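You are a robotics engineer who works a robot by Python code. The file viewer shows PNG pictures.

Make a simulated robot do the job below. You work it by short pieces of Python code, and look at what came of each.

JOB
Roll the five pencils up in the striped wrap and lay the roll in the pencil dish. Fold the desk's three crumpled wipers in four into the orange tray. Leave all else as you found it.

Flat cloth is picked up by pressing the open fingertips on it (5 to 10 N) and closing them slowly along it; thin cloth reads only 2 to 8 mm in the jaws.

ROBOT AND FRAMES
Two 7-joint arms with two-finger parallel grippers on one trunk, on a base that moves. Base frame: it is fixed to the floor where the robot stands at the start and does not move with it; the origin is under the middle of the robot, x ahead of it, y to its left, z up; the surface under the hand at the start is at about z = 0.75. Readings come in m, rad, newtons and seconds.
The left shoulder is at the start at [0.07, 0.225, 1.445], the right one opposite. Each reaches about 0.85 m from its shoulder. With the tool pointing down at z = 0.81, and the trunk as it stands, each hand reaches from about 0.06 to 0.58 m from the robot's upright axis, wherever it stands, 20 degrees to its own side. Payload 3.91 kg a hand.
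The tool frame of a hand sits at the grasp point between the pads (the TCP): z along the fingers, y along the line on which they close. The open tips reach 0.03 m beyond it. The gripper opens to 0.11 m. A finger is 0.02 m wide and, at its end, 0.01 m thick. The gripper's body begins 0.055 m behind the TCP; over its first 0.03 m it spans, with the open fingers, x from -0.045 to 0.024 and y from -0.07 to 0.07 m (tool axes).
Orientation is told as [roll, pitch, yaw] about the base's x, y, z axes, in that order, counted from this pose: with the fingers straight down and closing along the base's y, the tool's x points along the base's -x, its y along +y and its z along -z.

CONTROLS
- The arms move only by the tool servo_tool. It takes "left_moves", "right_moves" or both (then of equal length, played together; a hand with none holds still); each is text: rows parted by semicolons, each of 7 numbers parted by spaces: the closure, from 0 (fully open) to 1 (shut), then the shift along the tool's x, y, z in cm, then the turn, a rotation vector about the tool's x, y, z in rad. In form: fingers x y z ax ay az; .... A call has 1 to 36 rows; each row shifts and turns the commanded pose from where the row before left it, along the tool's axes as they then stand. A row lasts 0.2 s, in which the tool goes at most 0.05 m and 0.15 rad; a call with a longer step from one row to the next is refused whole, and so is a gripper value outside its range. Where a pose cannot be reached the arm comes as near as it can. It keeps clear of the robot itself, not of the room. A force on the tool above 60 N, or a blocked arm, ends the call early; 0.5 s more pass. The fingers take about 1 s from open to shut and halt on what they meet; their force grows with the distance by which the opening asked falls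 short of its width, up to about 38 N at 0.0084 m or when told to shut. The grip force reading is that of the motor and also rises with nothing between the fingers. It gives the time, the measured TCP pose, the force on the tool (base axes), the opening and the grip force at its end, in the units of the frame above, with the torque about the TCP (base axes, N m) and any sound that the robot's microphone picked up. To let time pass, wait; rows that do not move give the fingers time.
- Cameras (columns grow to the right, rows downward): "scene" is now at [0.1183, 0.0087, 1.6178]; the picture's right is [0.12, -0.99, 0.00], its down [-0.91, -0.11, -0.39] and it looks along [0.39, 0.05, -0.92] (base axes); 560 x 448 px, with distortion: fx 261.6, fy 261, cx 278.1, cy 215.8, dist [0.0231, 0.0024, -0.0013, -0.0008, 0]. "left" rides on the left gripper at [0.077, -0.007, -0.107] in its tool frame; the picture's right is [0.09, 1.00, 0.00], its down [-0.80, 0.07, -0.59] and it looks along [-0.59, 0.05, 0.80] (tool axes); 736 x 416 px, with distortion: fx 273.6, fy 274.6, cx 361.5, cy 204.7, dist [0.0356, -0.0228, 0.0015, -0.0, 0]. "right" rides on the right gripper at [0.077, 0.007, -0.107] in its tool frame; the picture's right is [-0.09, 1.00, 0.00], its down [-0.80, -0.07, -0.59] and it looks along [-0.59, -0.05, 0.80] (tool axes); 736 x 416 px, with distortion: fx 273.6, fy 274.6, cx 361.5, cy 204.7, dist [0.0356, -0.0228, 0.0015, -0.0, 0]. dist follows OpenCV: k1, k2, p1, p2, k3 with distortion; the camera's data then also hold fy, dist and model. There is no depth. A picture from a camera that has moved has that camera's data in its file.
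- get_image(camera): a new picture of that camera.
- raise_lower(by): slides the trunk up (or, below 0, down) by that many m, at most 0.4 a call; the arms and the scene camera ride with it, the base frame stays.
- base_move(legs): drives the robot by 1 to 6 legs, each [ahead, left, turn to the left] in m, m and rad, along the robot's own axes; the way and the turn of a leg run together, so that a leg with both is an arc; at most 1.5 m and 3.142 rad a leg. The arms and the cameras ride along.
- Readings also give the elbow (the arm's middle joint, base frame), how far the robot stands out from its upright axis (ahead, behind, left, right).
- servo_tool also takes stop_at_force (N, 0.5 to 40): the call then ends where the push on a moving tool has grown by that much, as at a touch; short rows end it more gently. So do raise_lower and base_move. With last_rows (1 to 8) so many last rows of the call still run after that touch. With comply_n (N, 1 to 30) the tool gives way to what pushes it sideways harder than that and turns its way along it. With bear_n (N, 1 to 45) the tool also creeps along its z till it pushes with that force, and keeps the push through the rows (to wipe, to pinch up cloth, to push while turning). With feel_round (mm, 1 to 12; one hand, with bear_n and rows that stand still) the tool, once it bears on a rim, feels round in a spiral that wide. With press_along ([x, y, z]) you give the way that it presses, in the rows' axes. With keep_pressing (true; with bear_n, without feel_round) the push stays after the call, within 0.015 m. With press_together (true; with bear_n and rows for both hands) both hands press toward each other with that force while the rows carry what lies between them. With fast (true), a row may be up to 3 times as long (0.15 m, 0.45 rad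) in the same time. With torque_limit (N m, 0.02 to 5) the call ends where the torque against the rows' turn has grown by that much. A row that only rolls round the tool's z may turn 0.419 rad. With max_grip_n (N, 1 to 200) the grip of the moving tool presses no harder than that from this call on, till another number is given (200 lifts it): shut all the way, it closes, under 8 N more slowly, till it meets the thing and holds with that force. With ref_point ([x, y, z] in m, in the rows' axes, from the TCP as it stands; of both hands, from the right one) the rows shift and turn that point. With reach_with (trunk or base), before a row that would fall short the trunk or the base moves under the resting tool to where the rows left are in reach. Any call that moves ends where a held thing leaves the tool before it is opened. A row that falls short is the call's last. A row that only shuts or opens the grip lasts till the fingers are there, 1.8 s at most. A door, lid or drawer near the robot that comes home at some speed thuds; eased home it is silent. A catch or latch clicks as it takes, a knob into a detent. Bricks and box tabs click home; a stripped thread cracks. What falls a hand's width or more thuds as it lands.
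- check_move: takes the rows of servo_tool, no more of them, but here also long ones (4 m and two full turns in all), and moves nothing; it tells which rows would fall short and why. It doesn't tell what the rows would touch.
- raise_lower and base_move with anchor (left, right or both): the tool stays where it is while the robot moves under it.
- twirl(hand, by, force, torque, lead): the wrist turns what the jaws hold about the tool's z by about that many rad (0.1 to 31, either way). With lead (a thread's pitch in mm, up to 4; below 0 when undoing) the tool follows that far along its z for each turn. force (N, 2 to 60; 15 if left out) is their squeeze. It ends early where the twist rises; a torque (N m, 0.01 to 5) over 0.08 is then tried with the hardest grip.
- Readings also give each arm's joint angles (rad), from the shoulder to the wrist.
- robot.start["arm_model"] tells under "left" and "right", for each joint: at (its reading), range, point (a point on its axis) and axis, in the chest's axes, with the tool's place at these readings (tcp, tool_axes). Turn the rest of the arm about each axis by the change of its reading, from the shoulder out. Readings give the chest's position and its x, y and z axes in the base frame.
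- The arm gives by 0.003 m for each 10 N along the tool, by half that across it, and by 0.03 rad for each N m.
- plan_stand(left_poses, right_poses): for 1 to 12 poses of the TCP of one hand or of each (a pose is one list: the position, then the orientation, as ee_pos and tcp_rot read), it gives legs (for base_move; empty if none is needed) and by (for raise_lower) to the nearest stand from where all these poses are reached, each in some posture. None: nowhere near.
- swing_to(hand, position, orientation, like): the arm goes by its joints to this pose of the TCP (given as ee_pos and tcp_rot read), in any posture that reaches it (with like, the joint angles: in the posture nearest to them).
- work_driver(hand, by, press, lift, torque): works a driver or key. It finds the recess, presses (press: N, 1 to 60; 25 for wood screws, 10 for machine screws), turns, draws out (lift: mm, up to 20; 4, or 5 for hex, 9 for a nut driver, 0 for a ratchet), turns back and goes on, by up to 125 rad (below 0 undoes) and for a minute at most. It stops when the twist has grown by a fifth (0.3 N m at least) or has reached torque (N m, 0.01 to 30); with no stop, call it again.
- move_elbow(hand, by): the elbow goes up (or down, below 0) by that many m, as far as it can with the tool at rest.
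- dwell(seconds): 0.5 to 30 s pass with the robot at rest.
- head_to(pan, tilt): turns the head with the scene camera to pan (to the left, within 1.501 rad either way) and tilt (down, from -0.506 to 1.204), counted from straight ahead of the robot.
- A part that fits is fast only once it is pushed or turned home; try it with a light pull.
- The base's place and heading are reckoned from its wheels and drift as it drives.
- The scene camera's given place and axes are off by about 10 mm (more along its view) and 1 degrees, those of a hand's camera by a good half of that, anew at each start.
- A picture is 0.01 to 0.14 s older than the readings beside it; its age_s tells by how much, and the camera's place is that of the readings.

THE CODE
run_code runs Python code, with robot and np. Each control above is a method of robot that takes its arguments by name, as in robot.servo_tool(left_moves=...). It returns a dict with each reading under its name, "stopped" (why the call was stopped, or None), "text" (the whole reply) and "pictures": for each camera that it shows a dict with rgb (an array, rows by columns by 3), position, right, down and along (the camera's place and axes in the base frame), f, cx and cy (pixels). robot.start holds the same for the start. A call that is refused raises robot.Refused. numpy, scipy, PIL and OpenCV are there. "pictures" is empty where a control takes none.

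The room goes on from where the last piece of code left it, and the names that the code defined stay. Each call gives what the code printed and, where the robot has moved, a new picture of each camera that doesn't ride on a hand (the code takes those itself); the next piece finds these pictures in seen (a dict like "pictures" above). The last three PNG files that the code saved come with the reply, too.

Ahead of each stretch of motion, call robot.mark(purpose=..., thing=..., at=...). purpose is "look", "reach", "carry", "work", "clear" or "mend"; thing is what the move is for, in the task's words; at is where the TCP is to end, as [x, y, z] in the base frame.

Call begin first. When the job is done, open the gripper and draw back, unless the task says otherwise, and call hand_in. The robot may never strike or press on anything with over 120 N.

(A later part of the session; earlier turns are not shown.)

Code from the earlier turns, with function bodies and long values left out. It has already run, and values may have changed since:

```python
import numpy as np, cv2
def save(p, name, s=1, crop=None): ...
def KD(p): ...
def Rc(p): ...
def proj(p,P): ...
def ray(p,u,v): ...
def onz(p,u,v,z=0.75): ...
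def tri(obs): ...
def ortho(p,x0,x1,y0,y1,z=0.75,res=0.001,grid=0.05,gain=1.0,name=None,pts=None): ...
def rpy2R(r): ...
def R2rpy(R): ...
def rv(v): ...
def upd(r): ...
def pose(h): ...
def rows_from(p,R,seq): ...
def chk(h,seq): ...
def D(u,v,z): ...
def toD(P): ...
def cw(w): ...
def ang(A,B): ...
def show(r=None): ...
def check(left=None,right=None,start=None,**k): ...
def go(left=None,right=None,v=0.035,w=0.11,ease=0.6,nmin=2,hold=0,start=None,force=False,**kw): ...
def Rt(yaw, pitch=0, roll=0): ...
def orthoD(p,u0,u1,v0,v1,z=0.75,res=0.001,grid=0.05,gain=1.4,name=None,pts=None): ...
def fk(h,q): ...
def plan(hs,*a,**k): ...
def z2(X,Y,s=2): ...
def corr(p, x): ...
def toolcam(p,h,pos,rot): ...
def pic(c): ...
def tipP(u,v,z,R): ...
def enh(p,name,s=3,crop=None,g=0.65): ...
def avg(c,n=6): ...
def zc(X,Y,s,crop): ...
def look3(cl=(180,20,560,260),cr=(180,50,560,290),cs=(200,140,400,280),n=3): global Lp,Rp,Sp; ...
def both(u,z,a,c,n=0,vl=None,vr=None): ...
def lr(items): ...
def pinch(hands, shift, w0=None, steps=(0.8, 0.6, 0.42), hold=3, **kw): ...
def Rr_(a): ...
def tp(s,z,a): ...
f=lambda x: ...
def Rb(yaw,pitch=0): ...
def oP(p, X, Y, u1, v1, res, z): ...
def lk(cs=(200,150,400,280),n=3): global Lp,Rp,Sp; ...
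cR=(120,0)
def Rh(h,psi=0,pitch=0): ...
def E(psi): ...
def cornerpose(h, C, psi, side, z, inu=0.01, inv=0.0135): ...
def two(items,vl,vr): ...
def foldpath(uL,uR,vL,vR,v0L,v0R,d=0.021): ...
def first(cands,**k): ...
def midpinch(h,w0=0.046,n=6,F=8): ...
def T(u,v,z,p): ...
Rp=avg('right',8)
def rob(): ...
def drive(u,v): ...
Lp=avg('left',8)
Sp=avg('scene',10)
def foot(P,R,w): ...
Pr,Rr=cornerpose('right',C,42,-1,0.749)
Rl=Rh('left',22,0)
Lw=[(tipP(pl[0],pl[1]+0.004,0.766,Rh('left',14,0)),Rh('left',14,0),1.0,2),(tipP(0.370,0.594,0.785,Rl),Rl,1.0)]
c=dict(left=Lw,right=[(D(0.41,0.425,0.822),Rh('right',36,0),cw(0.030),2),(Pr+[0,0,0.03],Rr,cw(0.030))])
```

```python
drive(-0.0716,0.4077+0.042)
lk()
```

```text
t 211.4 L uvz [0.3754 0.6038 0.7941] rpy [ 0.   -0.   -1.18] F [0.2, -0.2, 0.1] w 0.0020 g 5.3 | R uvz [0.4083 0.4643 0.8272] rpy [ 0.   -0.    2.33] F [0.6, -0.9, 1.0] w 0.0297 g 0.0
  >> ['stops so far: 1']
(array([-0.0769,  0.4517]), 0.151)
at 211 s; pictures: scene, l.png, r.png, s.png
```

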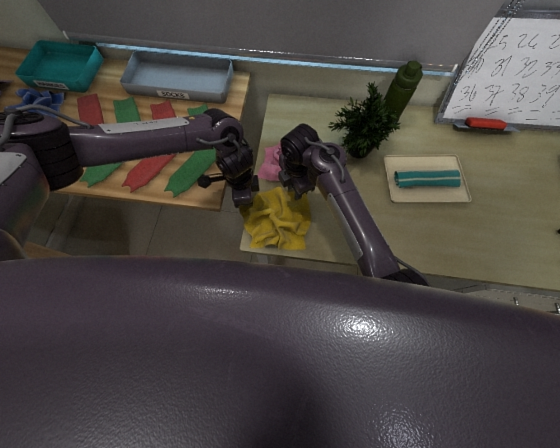

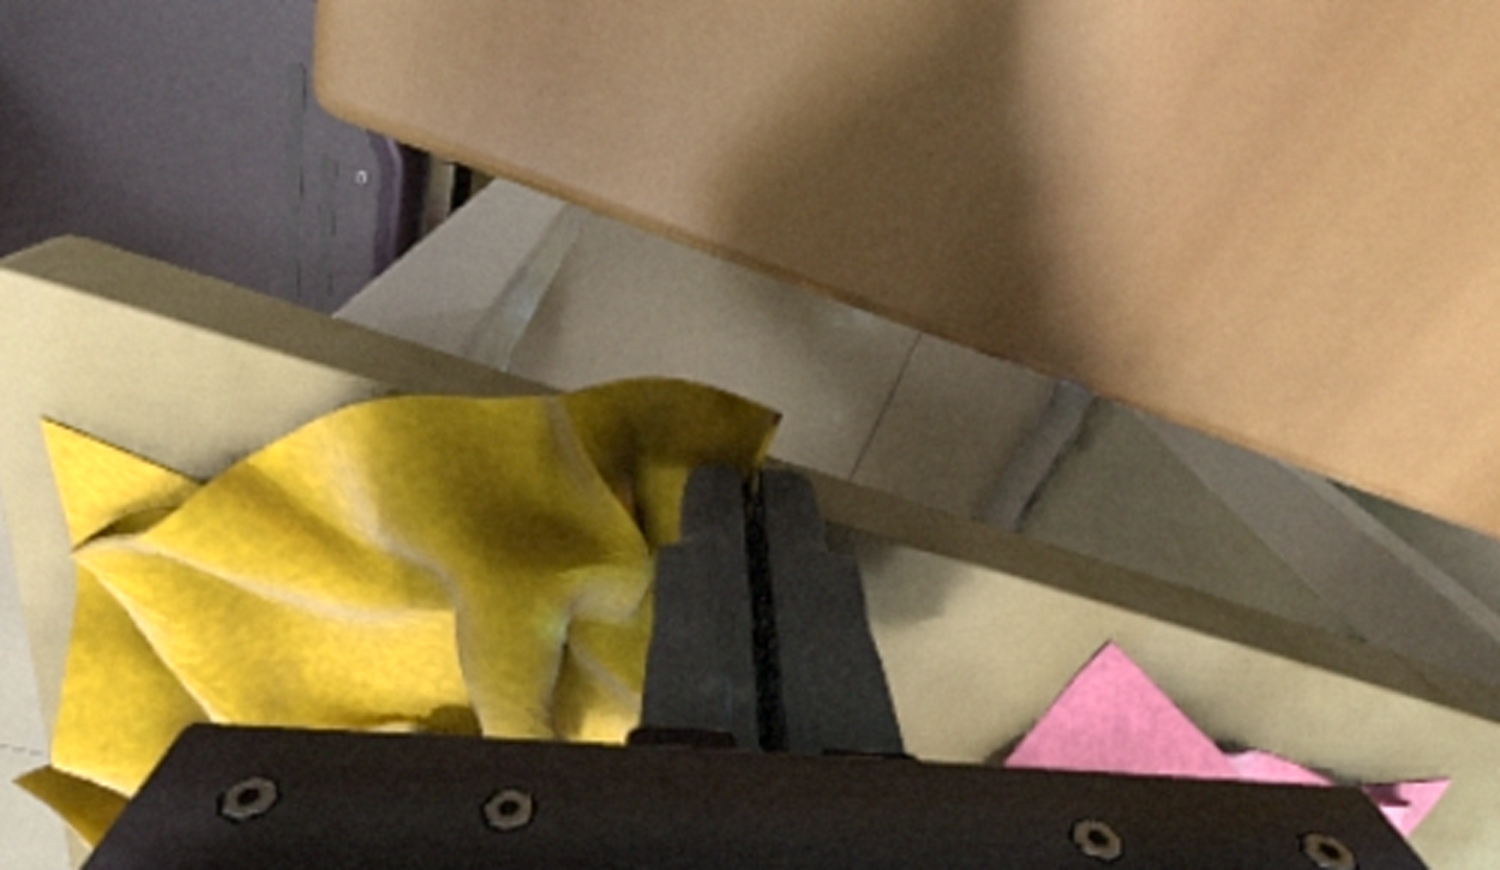

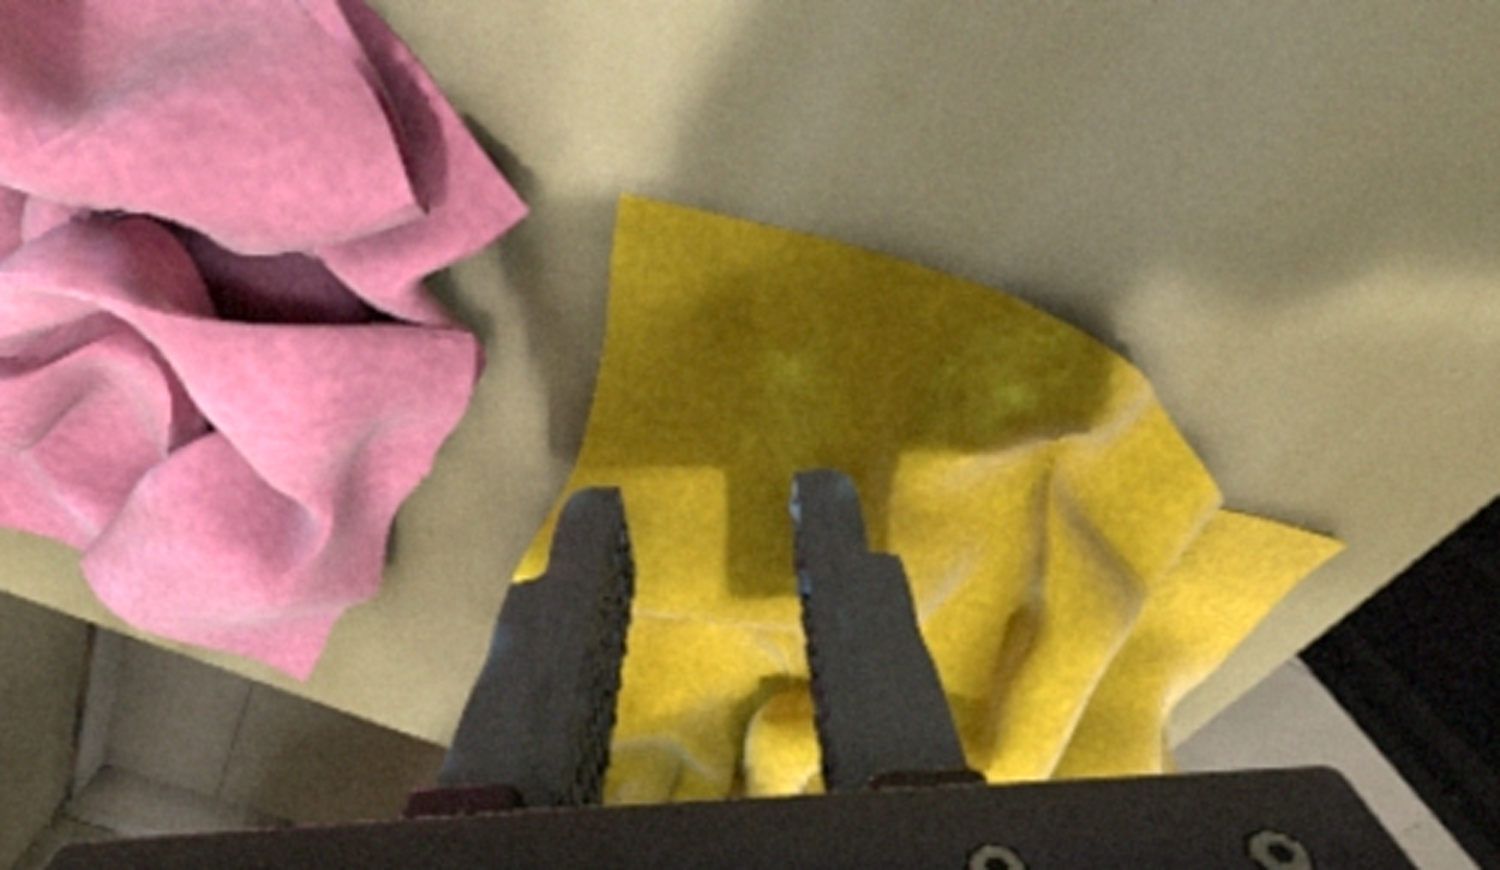

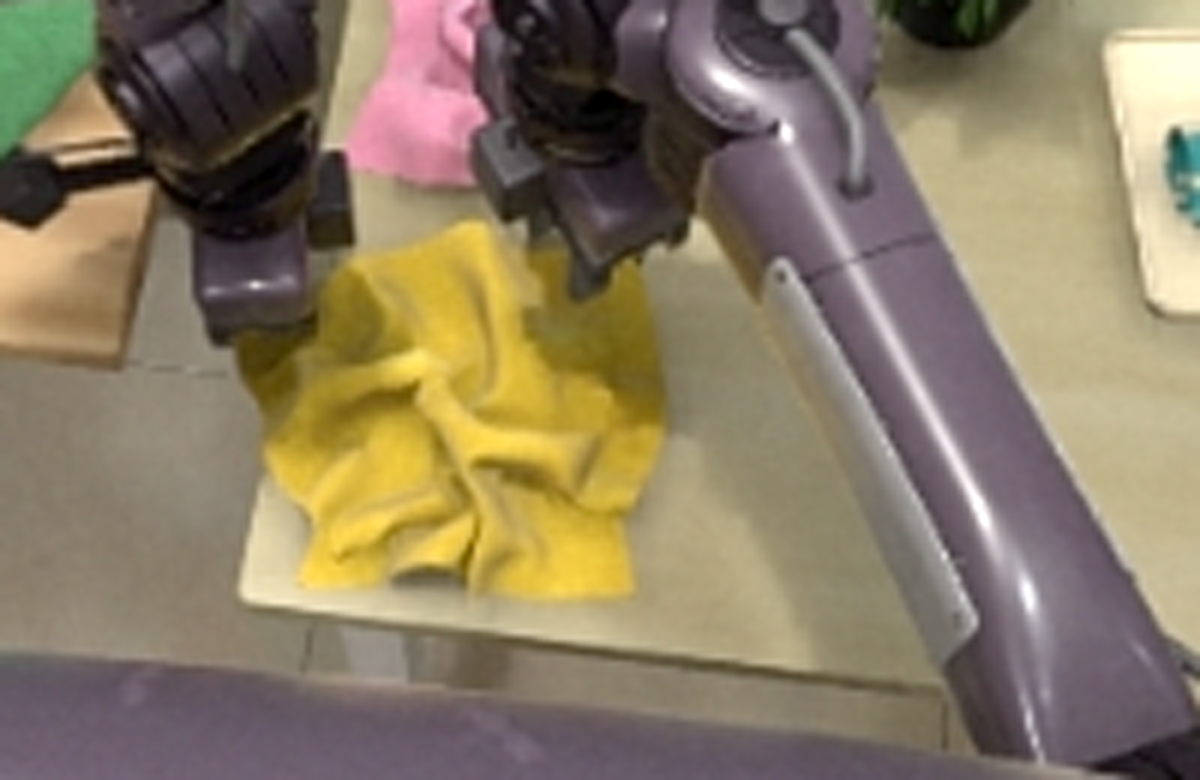

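```python
for z in(0.751,0.76,0.77): print(z,toD(onz(Rp,*zc(622,193,3,cR),z)),toD(onz(Rp,*zc(600,370,3,cR),z)),toD(onz(Rp,*zc(830,240,3,cR),z)))
orthoD(Rp,0.30,0.52,0.36,0.56,z=0.751,res=0.00022,grid=0.02,gain=1.7,name='o.png');
enh(Rp,'r2.png',7,(260,20,460,180),g=0.7)
print(toD(Rp['position']))
```

```text
0.751 [0.4476 0.4309 0.751 ] [0.4369 0.4654 0.751 ] [0.4075 0.4179 0.751 ]
0.76 [0.4475 0.429  0.76  ] [0.4373 0.4617 0.76  ] [0.4094 0.4166 0.76  ]
0.77 [0.4474 0.4269 0.77  ] [0.4378 0.4576 0.77  ] [0.4115 0.4152 0.77  ]
[0.445  0.3927 0.9296]
at 211 s; pictures: o.png, r2.png
```

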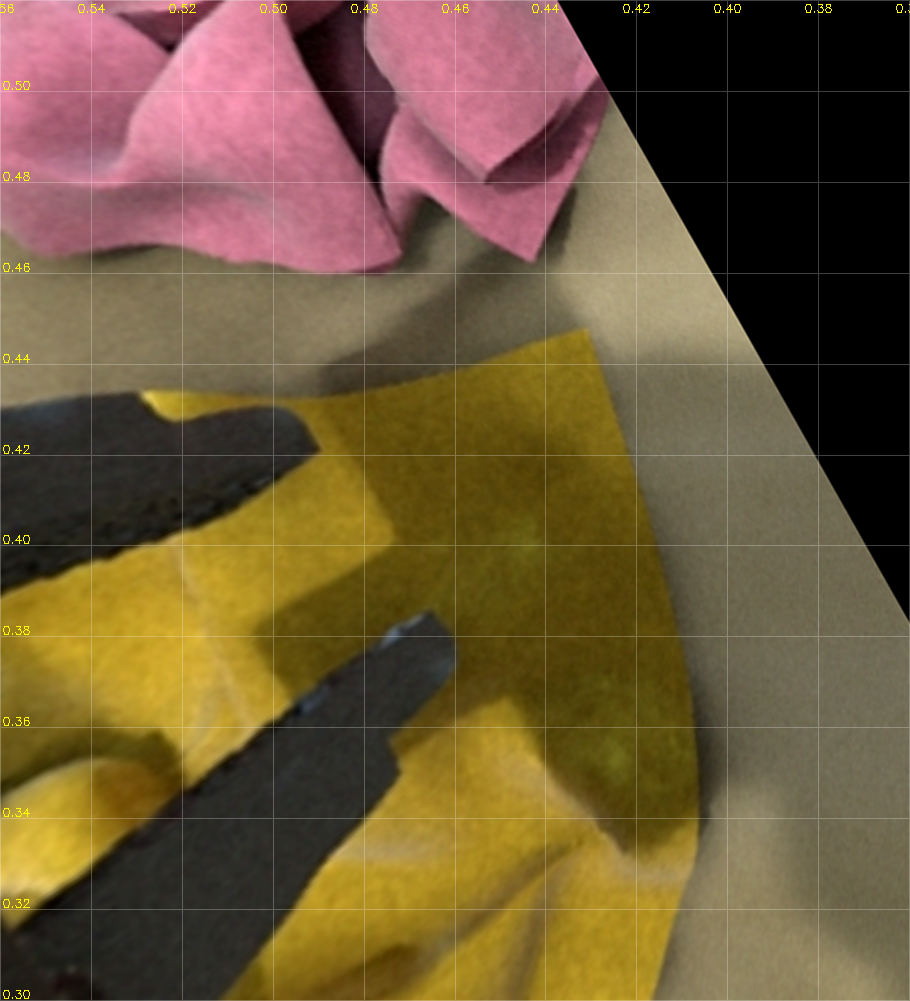

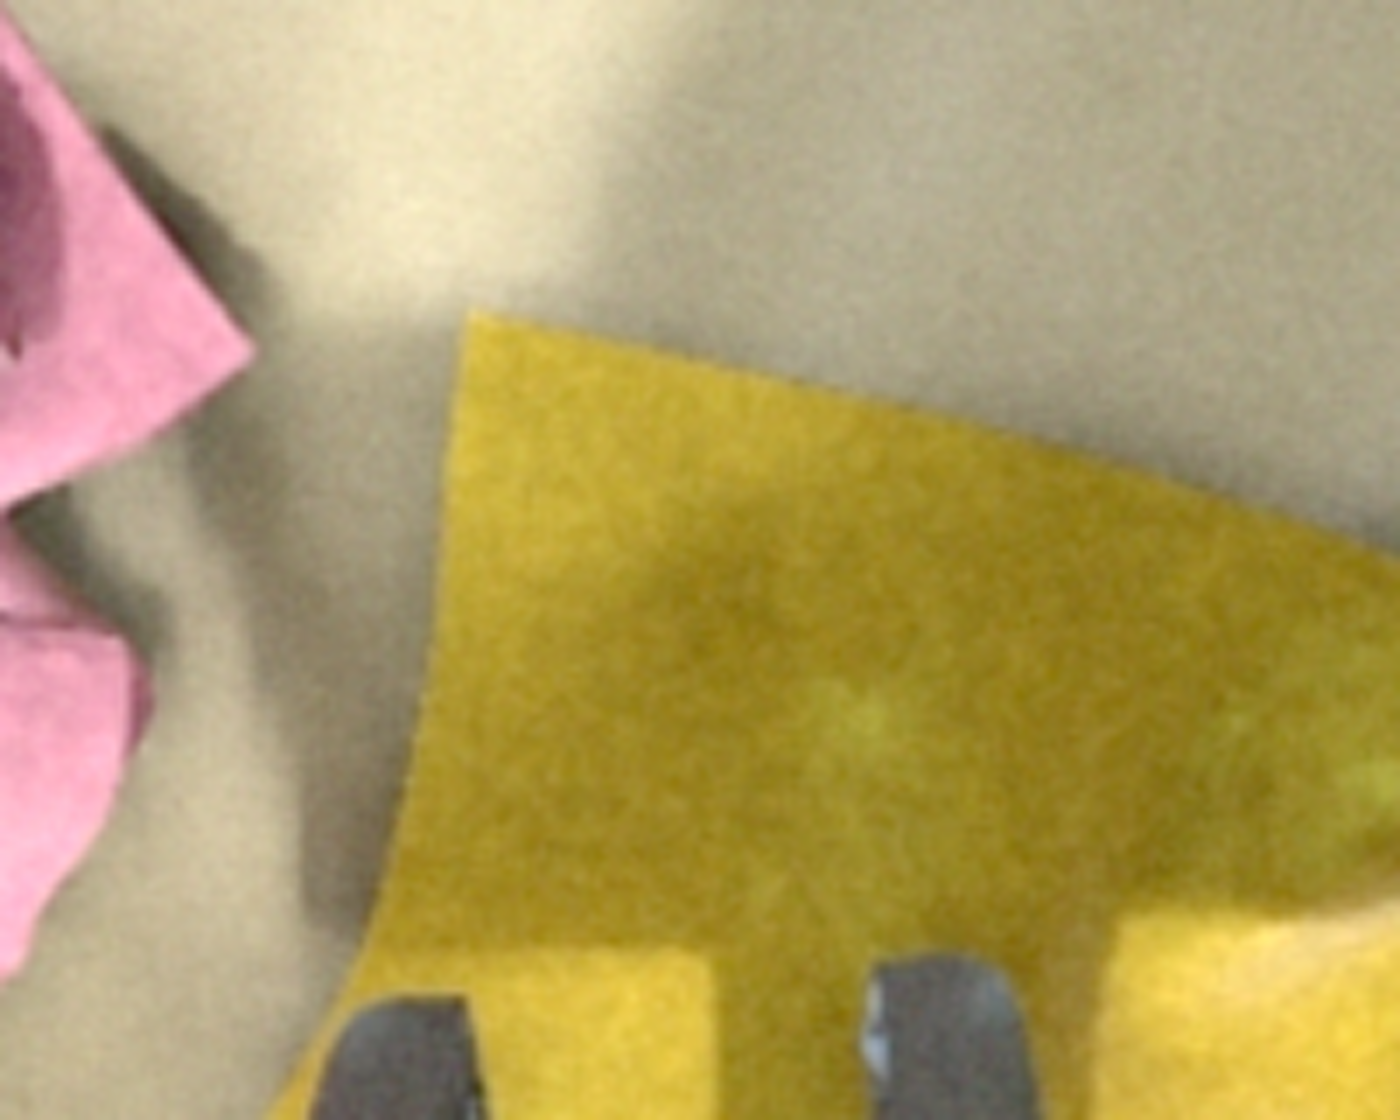

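```python
C=(0.4476,0.4309)
Pr,Rr=cornerpose('right',C,17,-1,0.749,inu=0.0115,inv=0.014)
print(toD(Pr),[np.round(x,3) for x in foot(Pr,Rr,0.030)])
c=dict(right=[(Pr+[0,0,0.028],Rr,None,3),(Pr,Rr,None,4)])
print(check(**c,v=0.012,ease=0.9))
robot.mark(purpose='reach',thing='yellow wiper',at=[float(x) for x in Pr])
go(**c,v=0.012,ease=0.9,hold=2)
lk()
```

```text
[0.4335 0.4412 0.779 ] [array([0.444, 0.455]), array([0.45 , 0.436]), array([0.454, 0.458]), array([0.459, 0.439]), array([0.415, 0.446]), array([0.421, 0.427]), array([0.406, 0.443]), array([0.412, 0.424])]
[8 rows] every row is in reach
t 213.7 L uvz [0.3754 0.6025 0.7943] rpy [ 0.   -0.   -1.18] F [-0.3, 0.3, -0.1] w 0.0020 g 5.7 | R uvz [0.434  0.4404 0.7805] rpy [0.03 0.   2.02] F [0.2, -1.7, 5.3] w 0.0297 g 0.5
  >> ["right joints allow a turn about the tool's z of: [0.0, -4.014]", 'stops so far: 1']
at 214 s; pictures: scene, l.png, r.png, s.png
```

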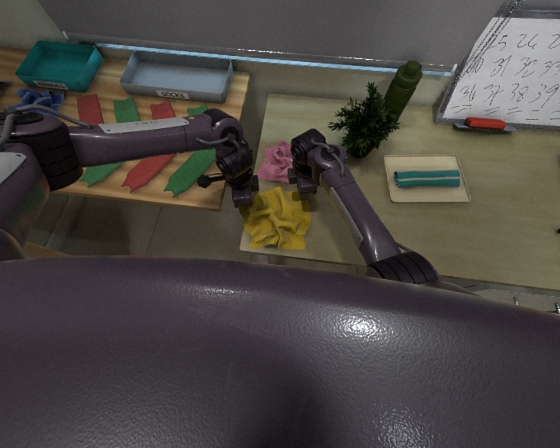

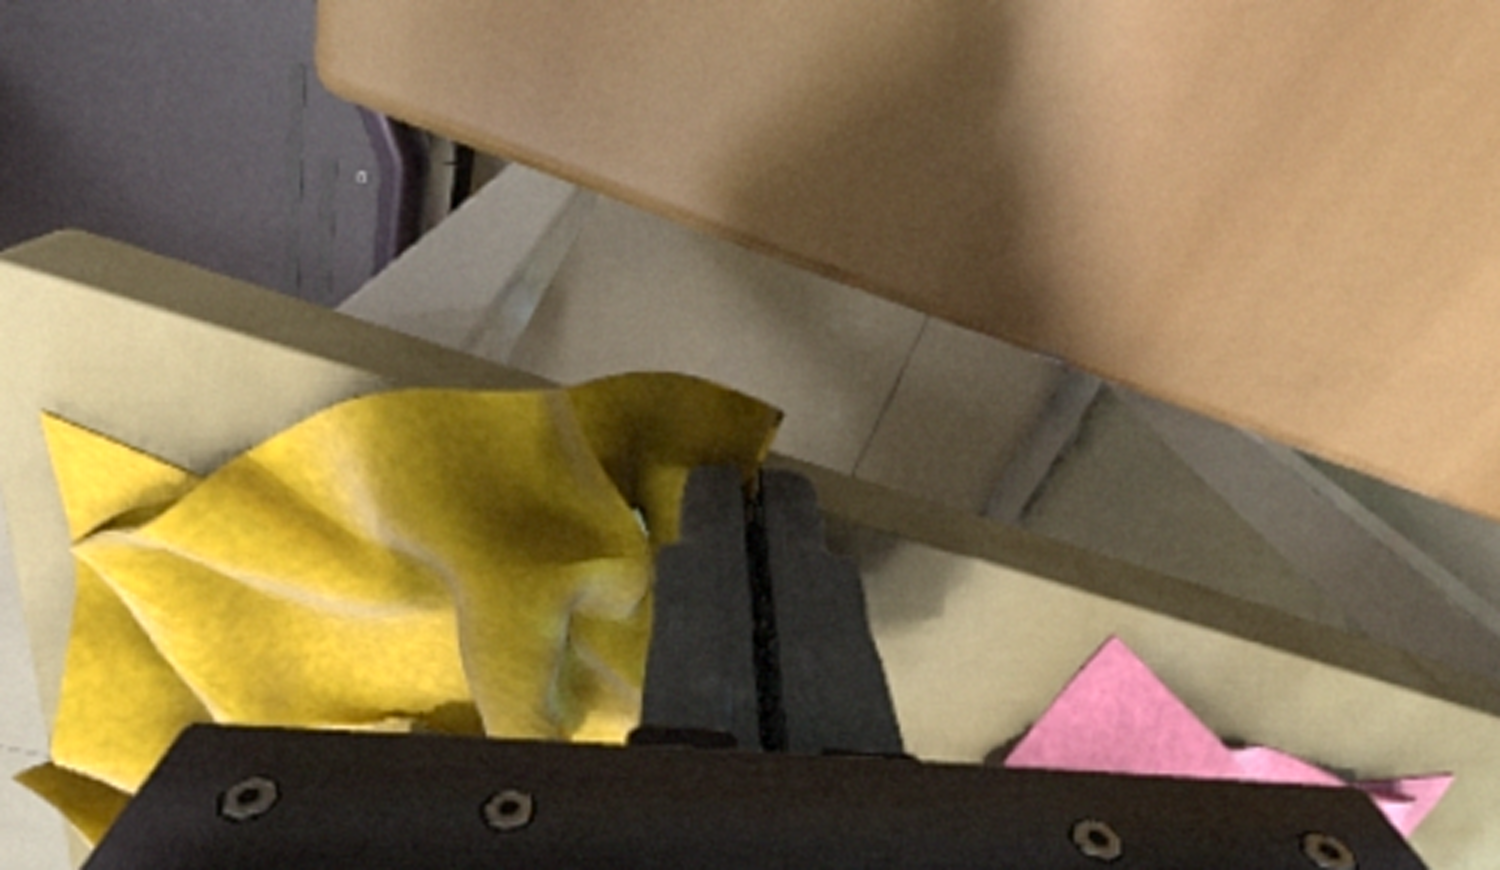

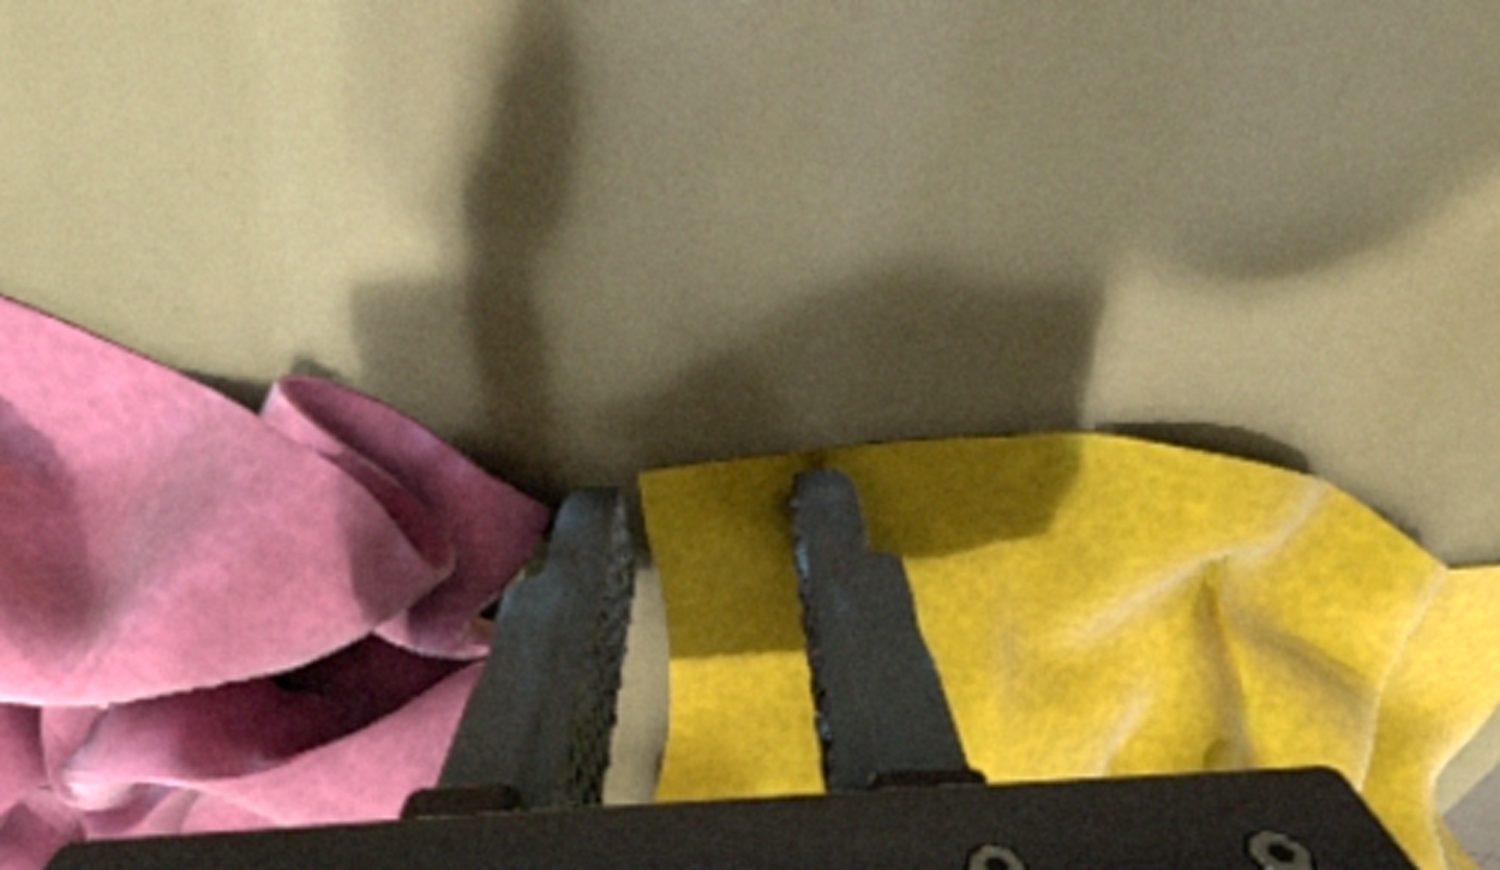

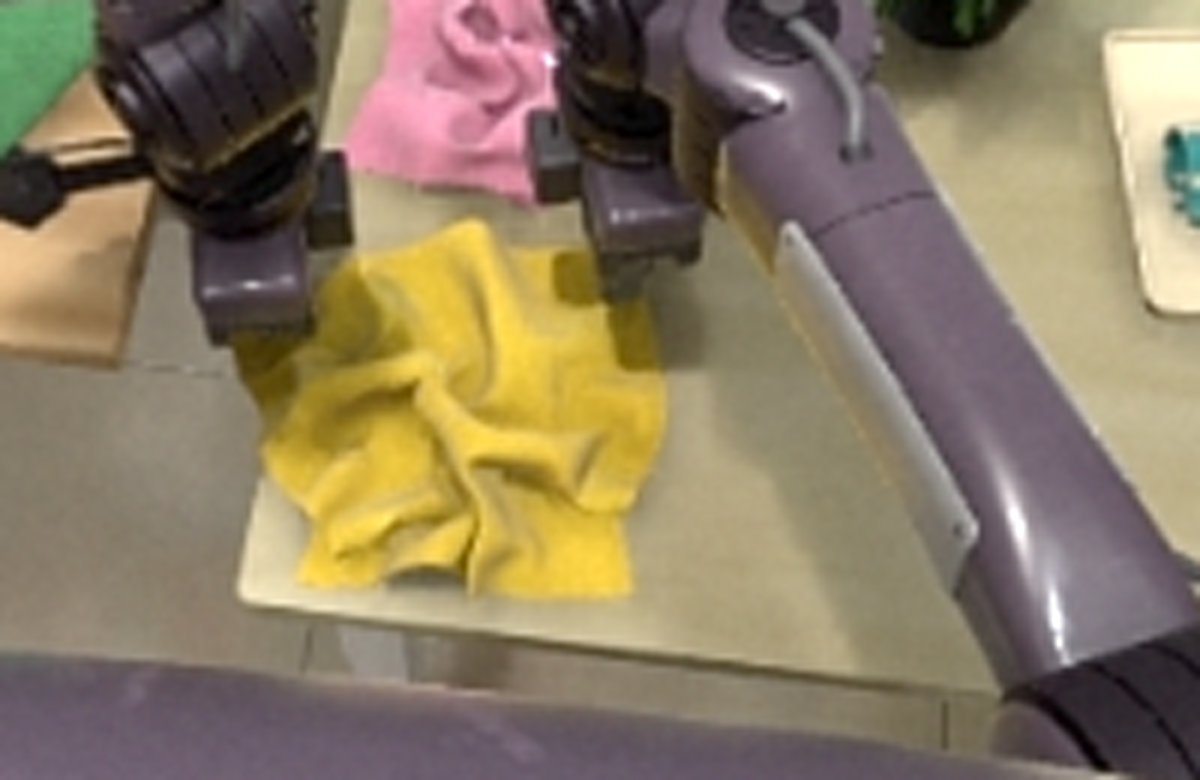

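```python
eu,ev=E(17); sh=D(*(-0.010*eu),0)
robot.mark(purpose='work',thing='yellow wiper',at=[float(x) for x in pose('right')[0]+sh])
pinch(['right'],dict(right=sh))
lk()
```

```text
t 216.1 L uvz [0.3755 0.6027 0.7943] rpy [ 0.   -0.   -1.18] F [-0.7, 0.3, -0.4] w 0.0020 g 5.5 | R uvz [0.4252 0.4373 0.7809] rpy [0.03 0.   2.02] F [1.1, -0.4, 3.9] w 0.0026 g 4.3
  >> ["right joints allow a turn about the tool's z of: [0.0, -4.014]", 'stops so far: 1']
at 216 s; pictures: scene, l.png, r.png, s.png
```

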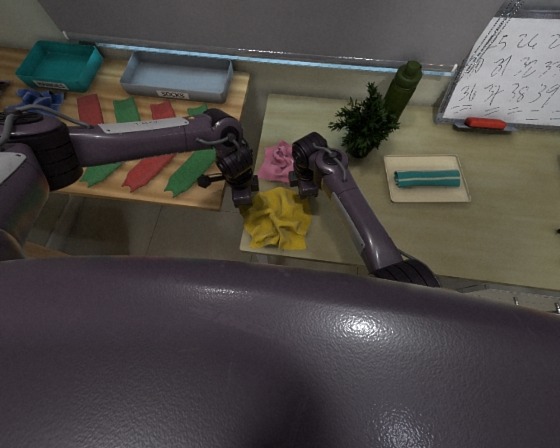

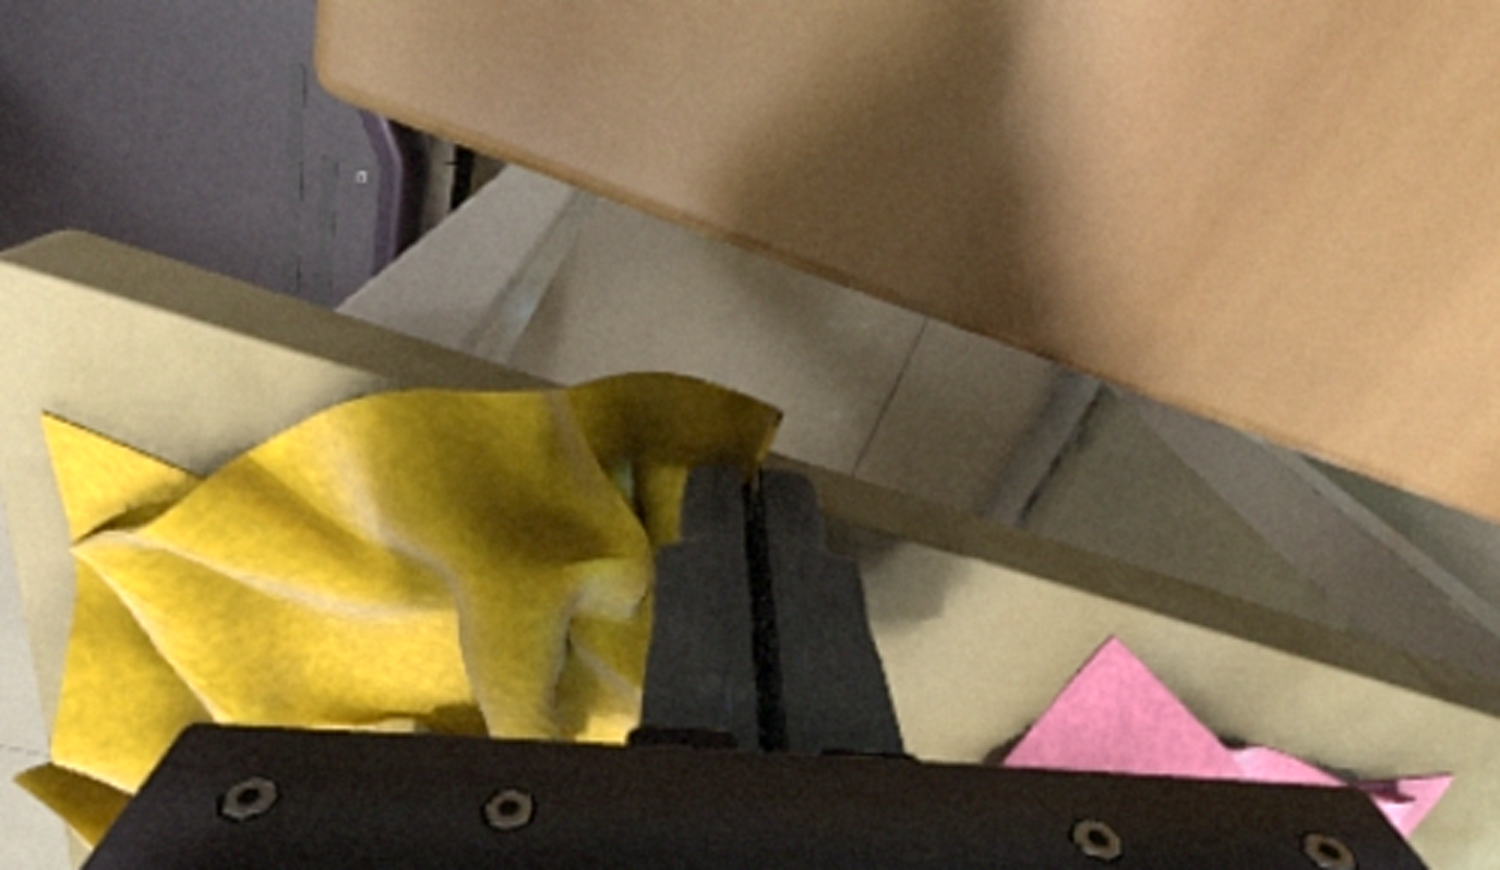

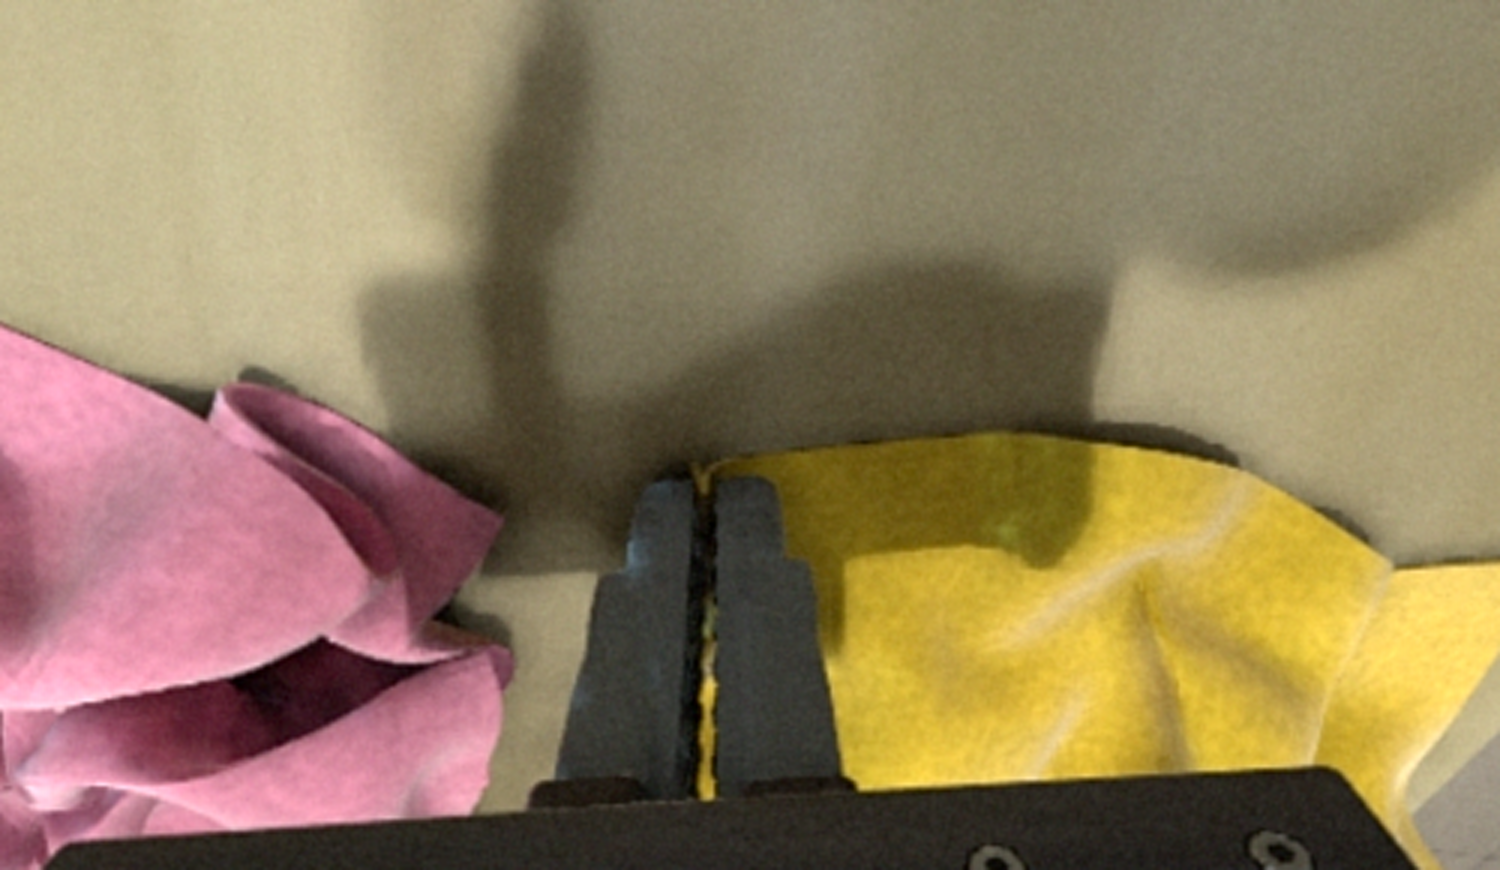

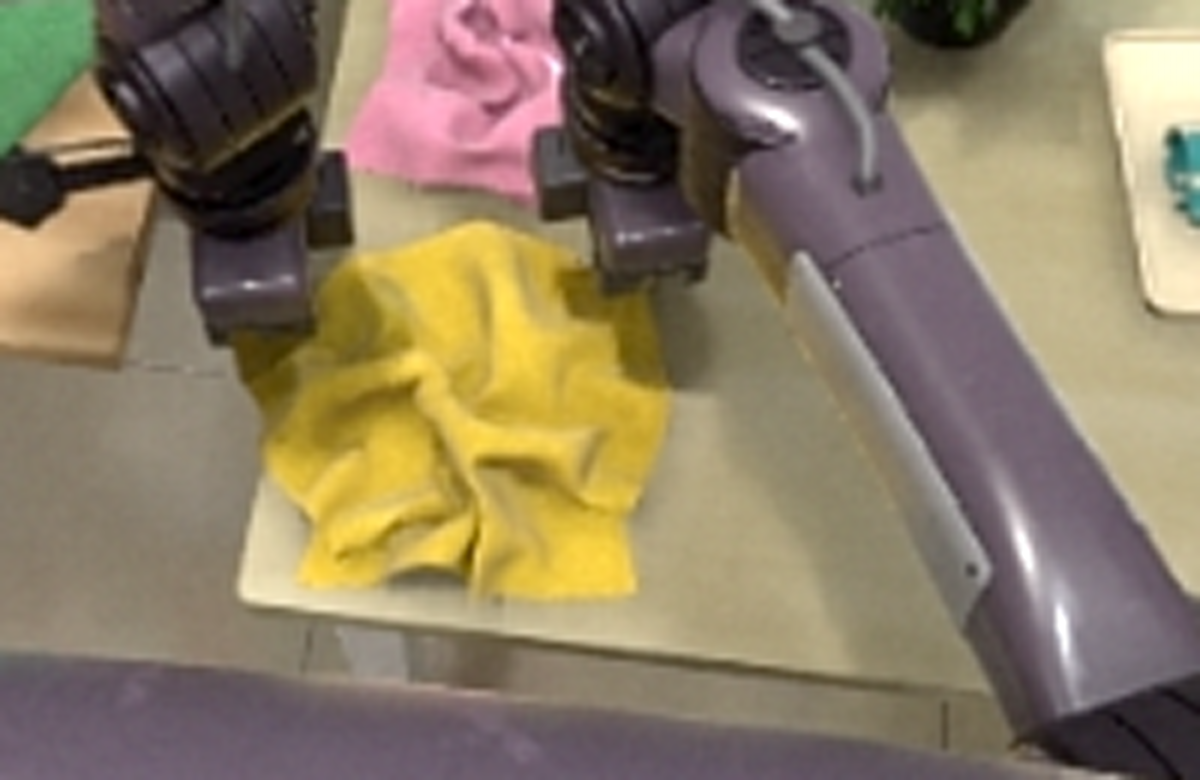

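```python
VL,VR=0.492,0.284
pl=toD(pose('left')[0]); pr=toD(pose('right')[0])
def cat(*ks):
    o={}
    for k in ks:
        for h in k: o.setdefault(h,[]).extend(k[h])
    return o
k0=dict(left=[(tipP(0.368,0.594,0.795,Rh('left',11,-2)),Rh('left',11,-2),1.0),(tipP(0.335,0.555,0.875,Rh('left',3,-7)),Rh('left',3,-7),1.0)],
        right=[(tipP(0.415,0.415,0.785,Rh('right',13,-2)),Rh('right',13,-2),1.0),(tipP(0.345,0.352,0.875,Rh('right',3,-7)),Rh('right',3,-7),1.0)])
k1=two([(0.270,1.015,-16)],VL,VR)
k2=two([(0.277,0.988,-16),(0.311,0.968,-16),(0.366,0.925,-16),(0.426,0.865,-16)],VL,VR)
k3=foldpath(0.28,0.28,VL,VR,VL,VR)
print(check(**cat(k0,k1),v=0.025))
print(check(**cat(k0,k1,k2,k3),v=0.045,w=0.14,nmin=1,ease=0))
```

```text
[14 rows] every row is in reach
[21 rows] every row is in reach
at 216 s; pictures: scene
```

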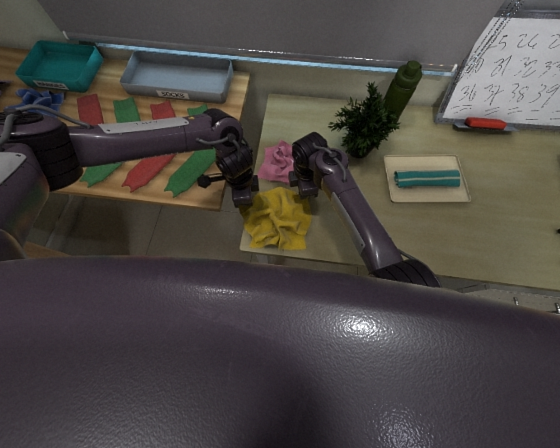

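```python
k=cat(k0,k1)
robot.mark(purpose='work',thing='yellow wiper',at=[float(x) for x in k['right'][-1][0]])
go(**k,v=0.021,max_grip_n=200)
lk(cs=(190,120,400,280))
```

```text
t 223.2 L uvz [0.2617 0.4907 1.0436] rpy [ 0.28  0.   -1.42] F [-1.0, 0.2, -0.1] w 0.0020 g 6.3 | R uvz [0.2617 0.2836 1.0418] rpy [-0.28 -0.    1.72] F [0.3, 0.3, 1.0] w 0.0030 g 4.1
  >> ["left joints allow a turn about the tool's z of: [5.236, -1.047]", "right joints allow a turn about the tool's z of: [1.396, -4.538]", 'stops so far: 1']
at 223 s; pictures: scene, l.png, r.png, s.png
```

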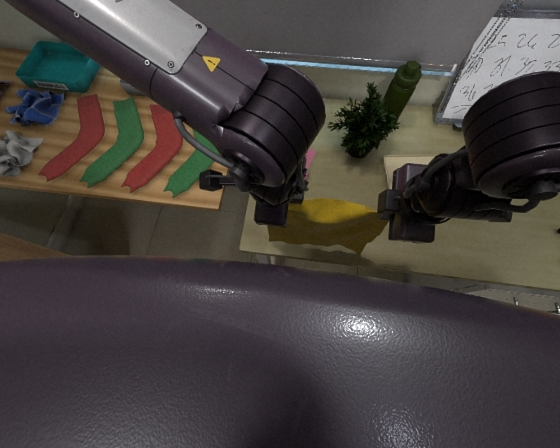

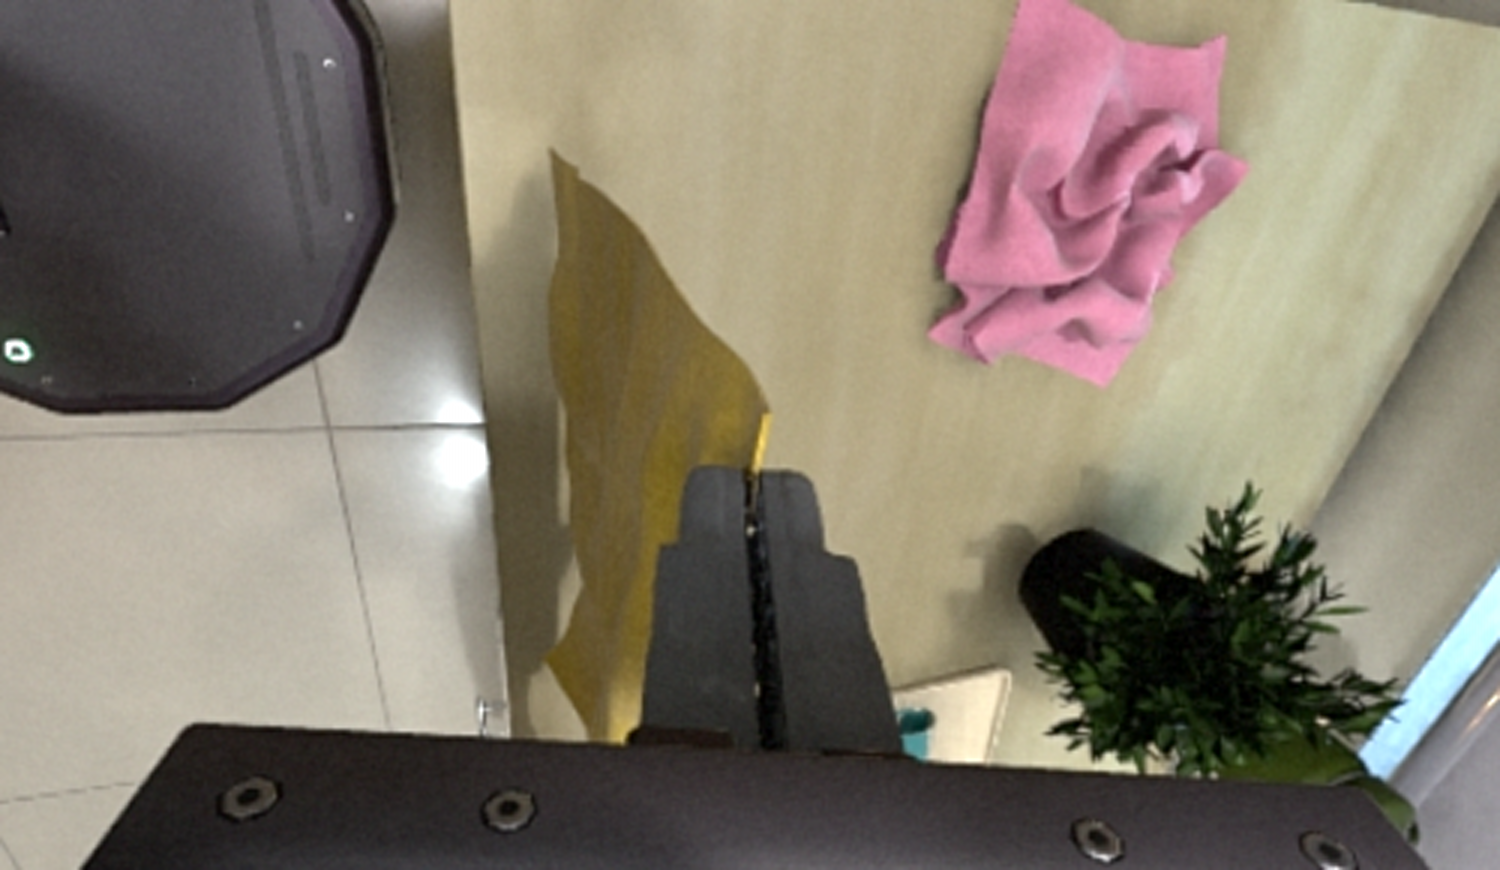

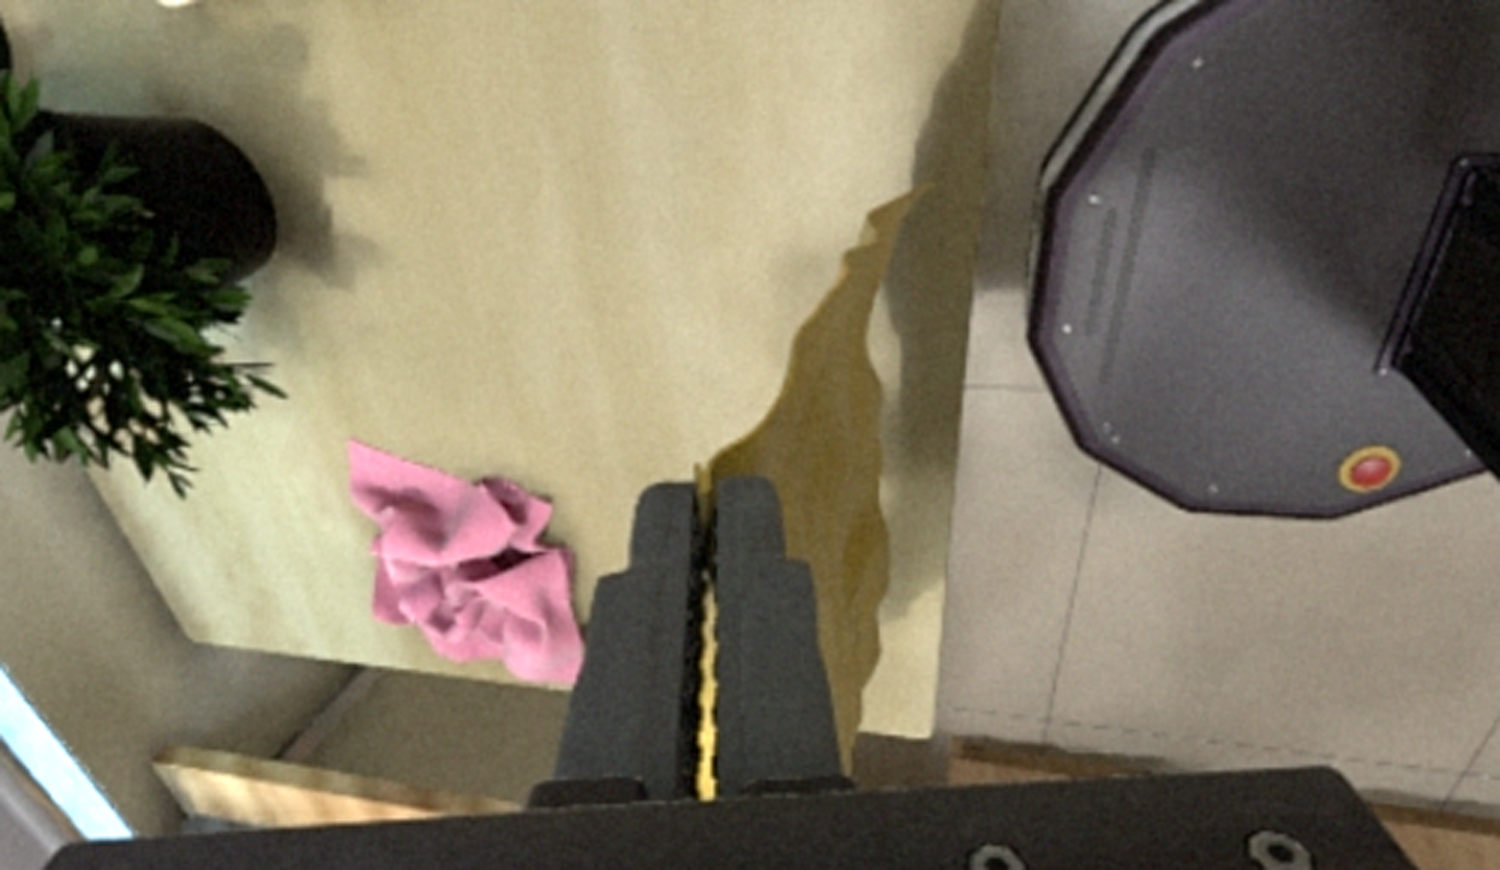

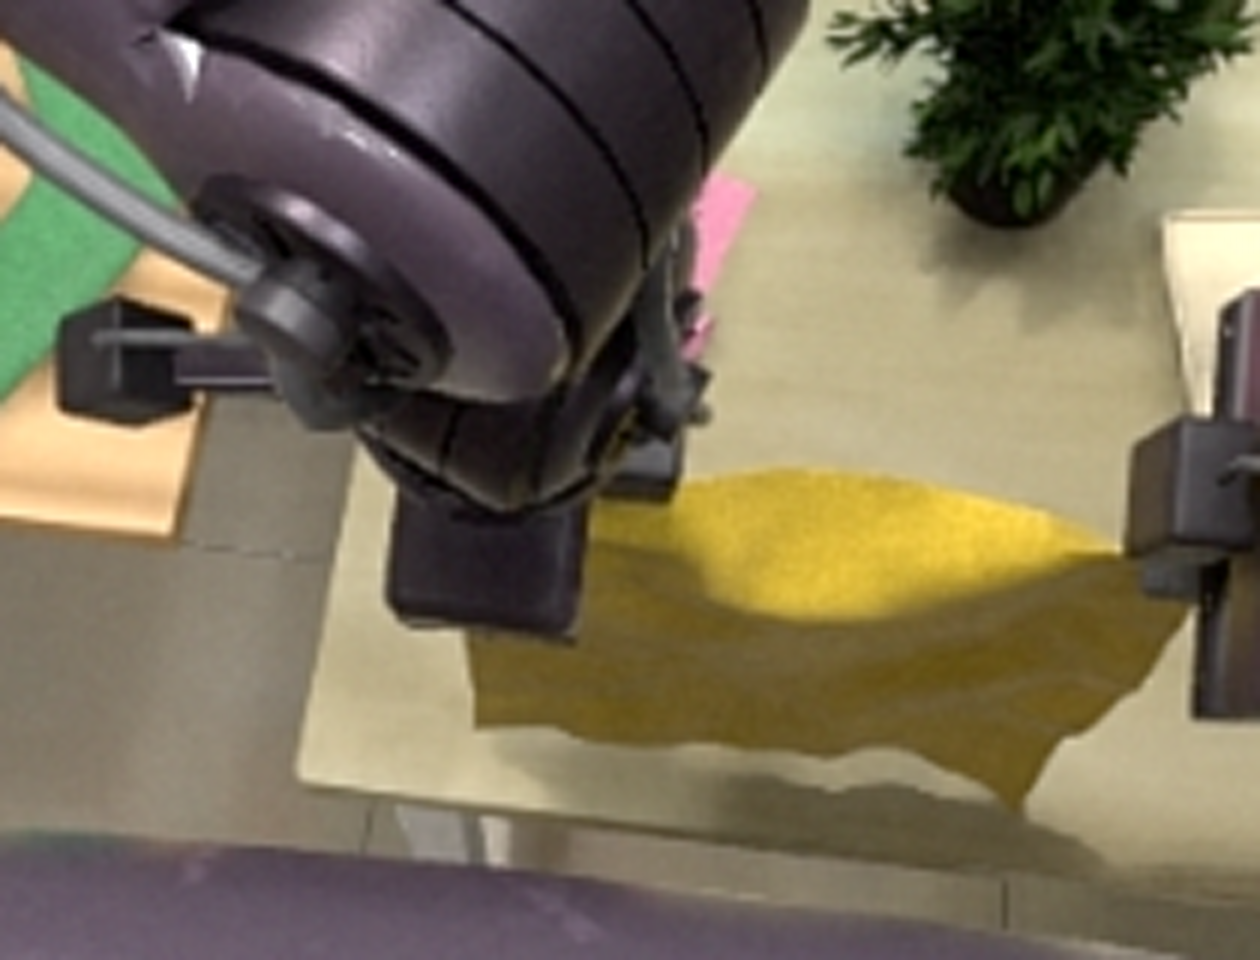

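```python
cs=(190,120)
print('BR',tri([(Lp,*zc(545,660,3,cR)),(Rp,*zc(935,185,3,cR)),(Sp,*zc(1020,812,6,cs))]))
print('BL',tri([(Lp,*zc(552,148,3,cR)),(Sp,*zc(477,727,6,cs))]))
```

```text
BR (array([0.20689265, 0.30392677, 0.78605995]), [array([-1.1,  0.5]), array([-0.4, -1.3]), array([-0.7, -0.5])])
BL (array([0.18762595, 0.54961221, 0.754381  ]), [array([-0.3, -0.3]), array([ 0.1, -0.1])])
at 223 s; pictures: none, as the robot has not moved
```

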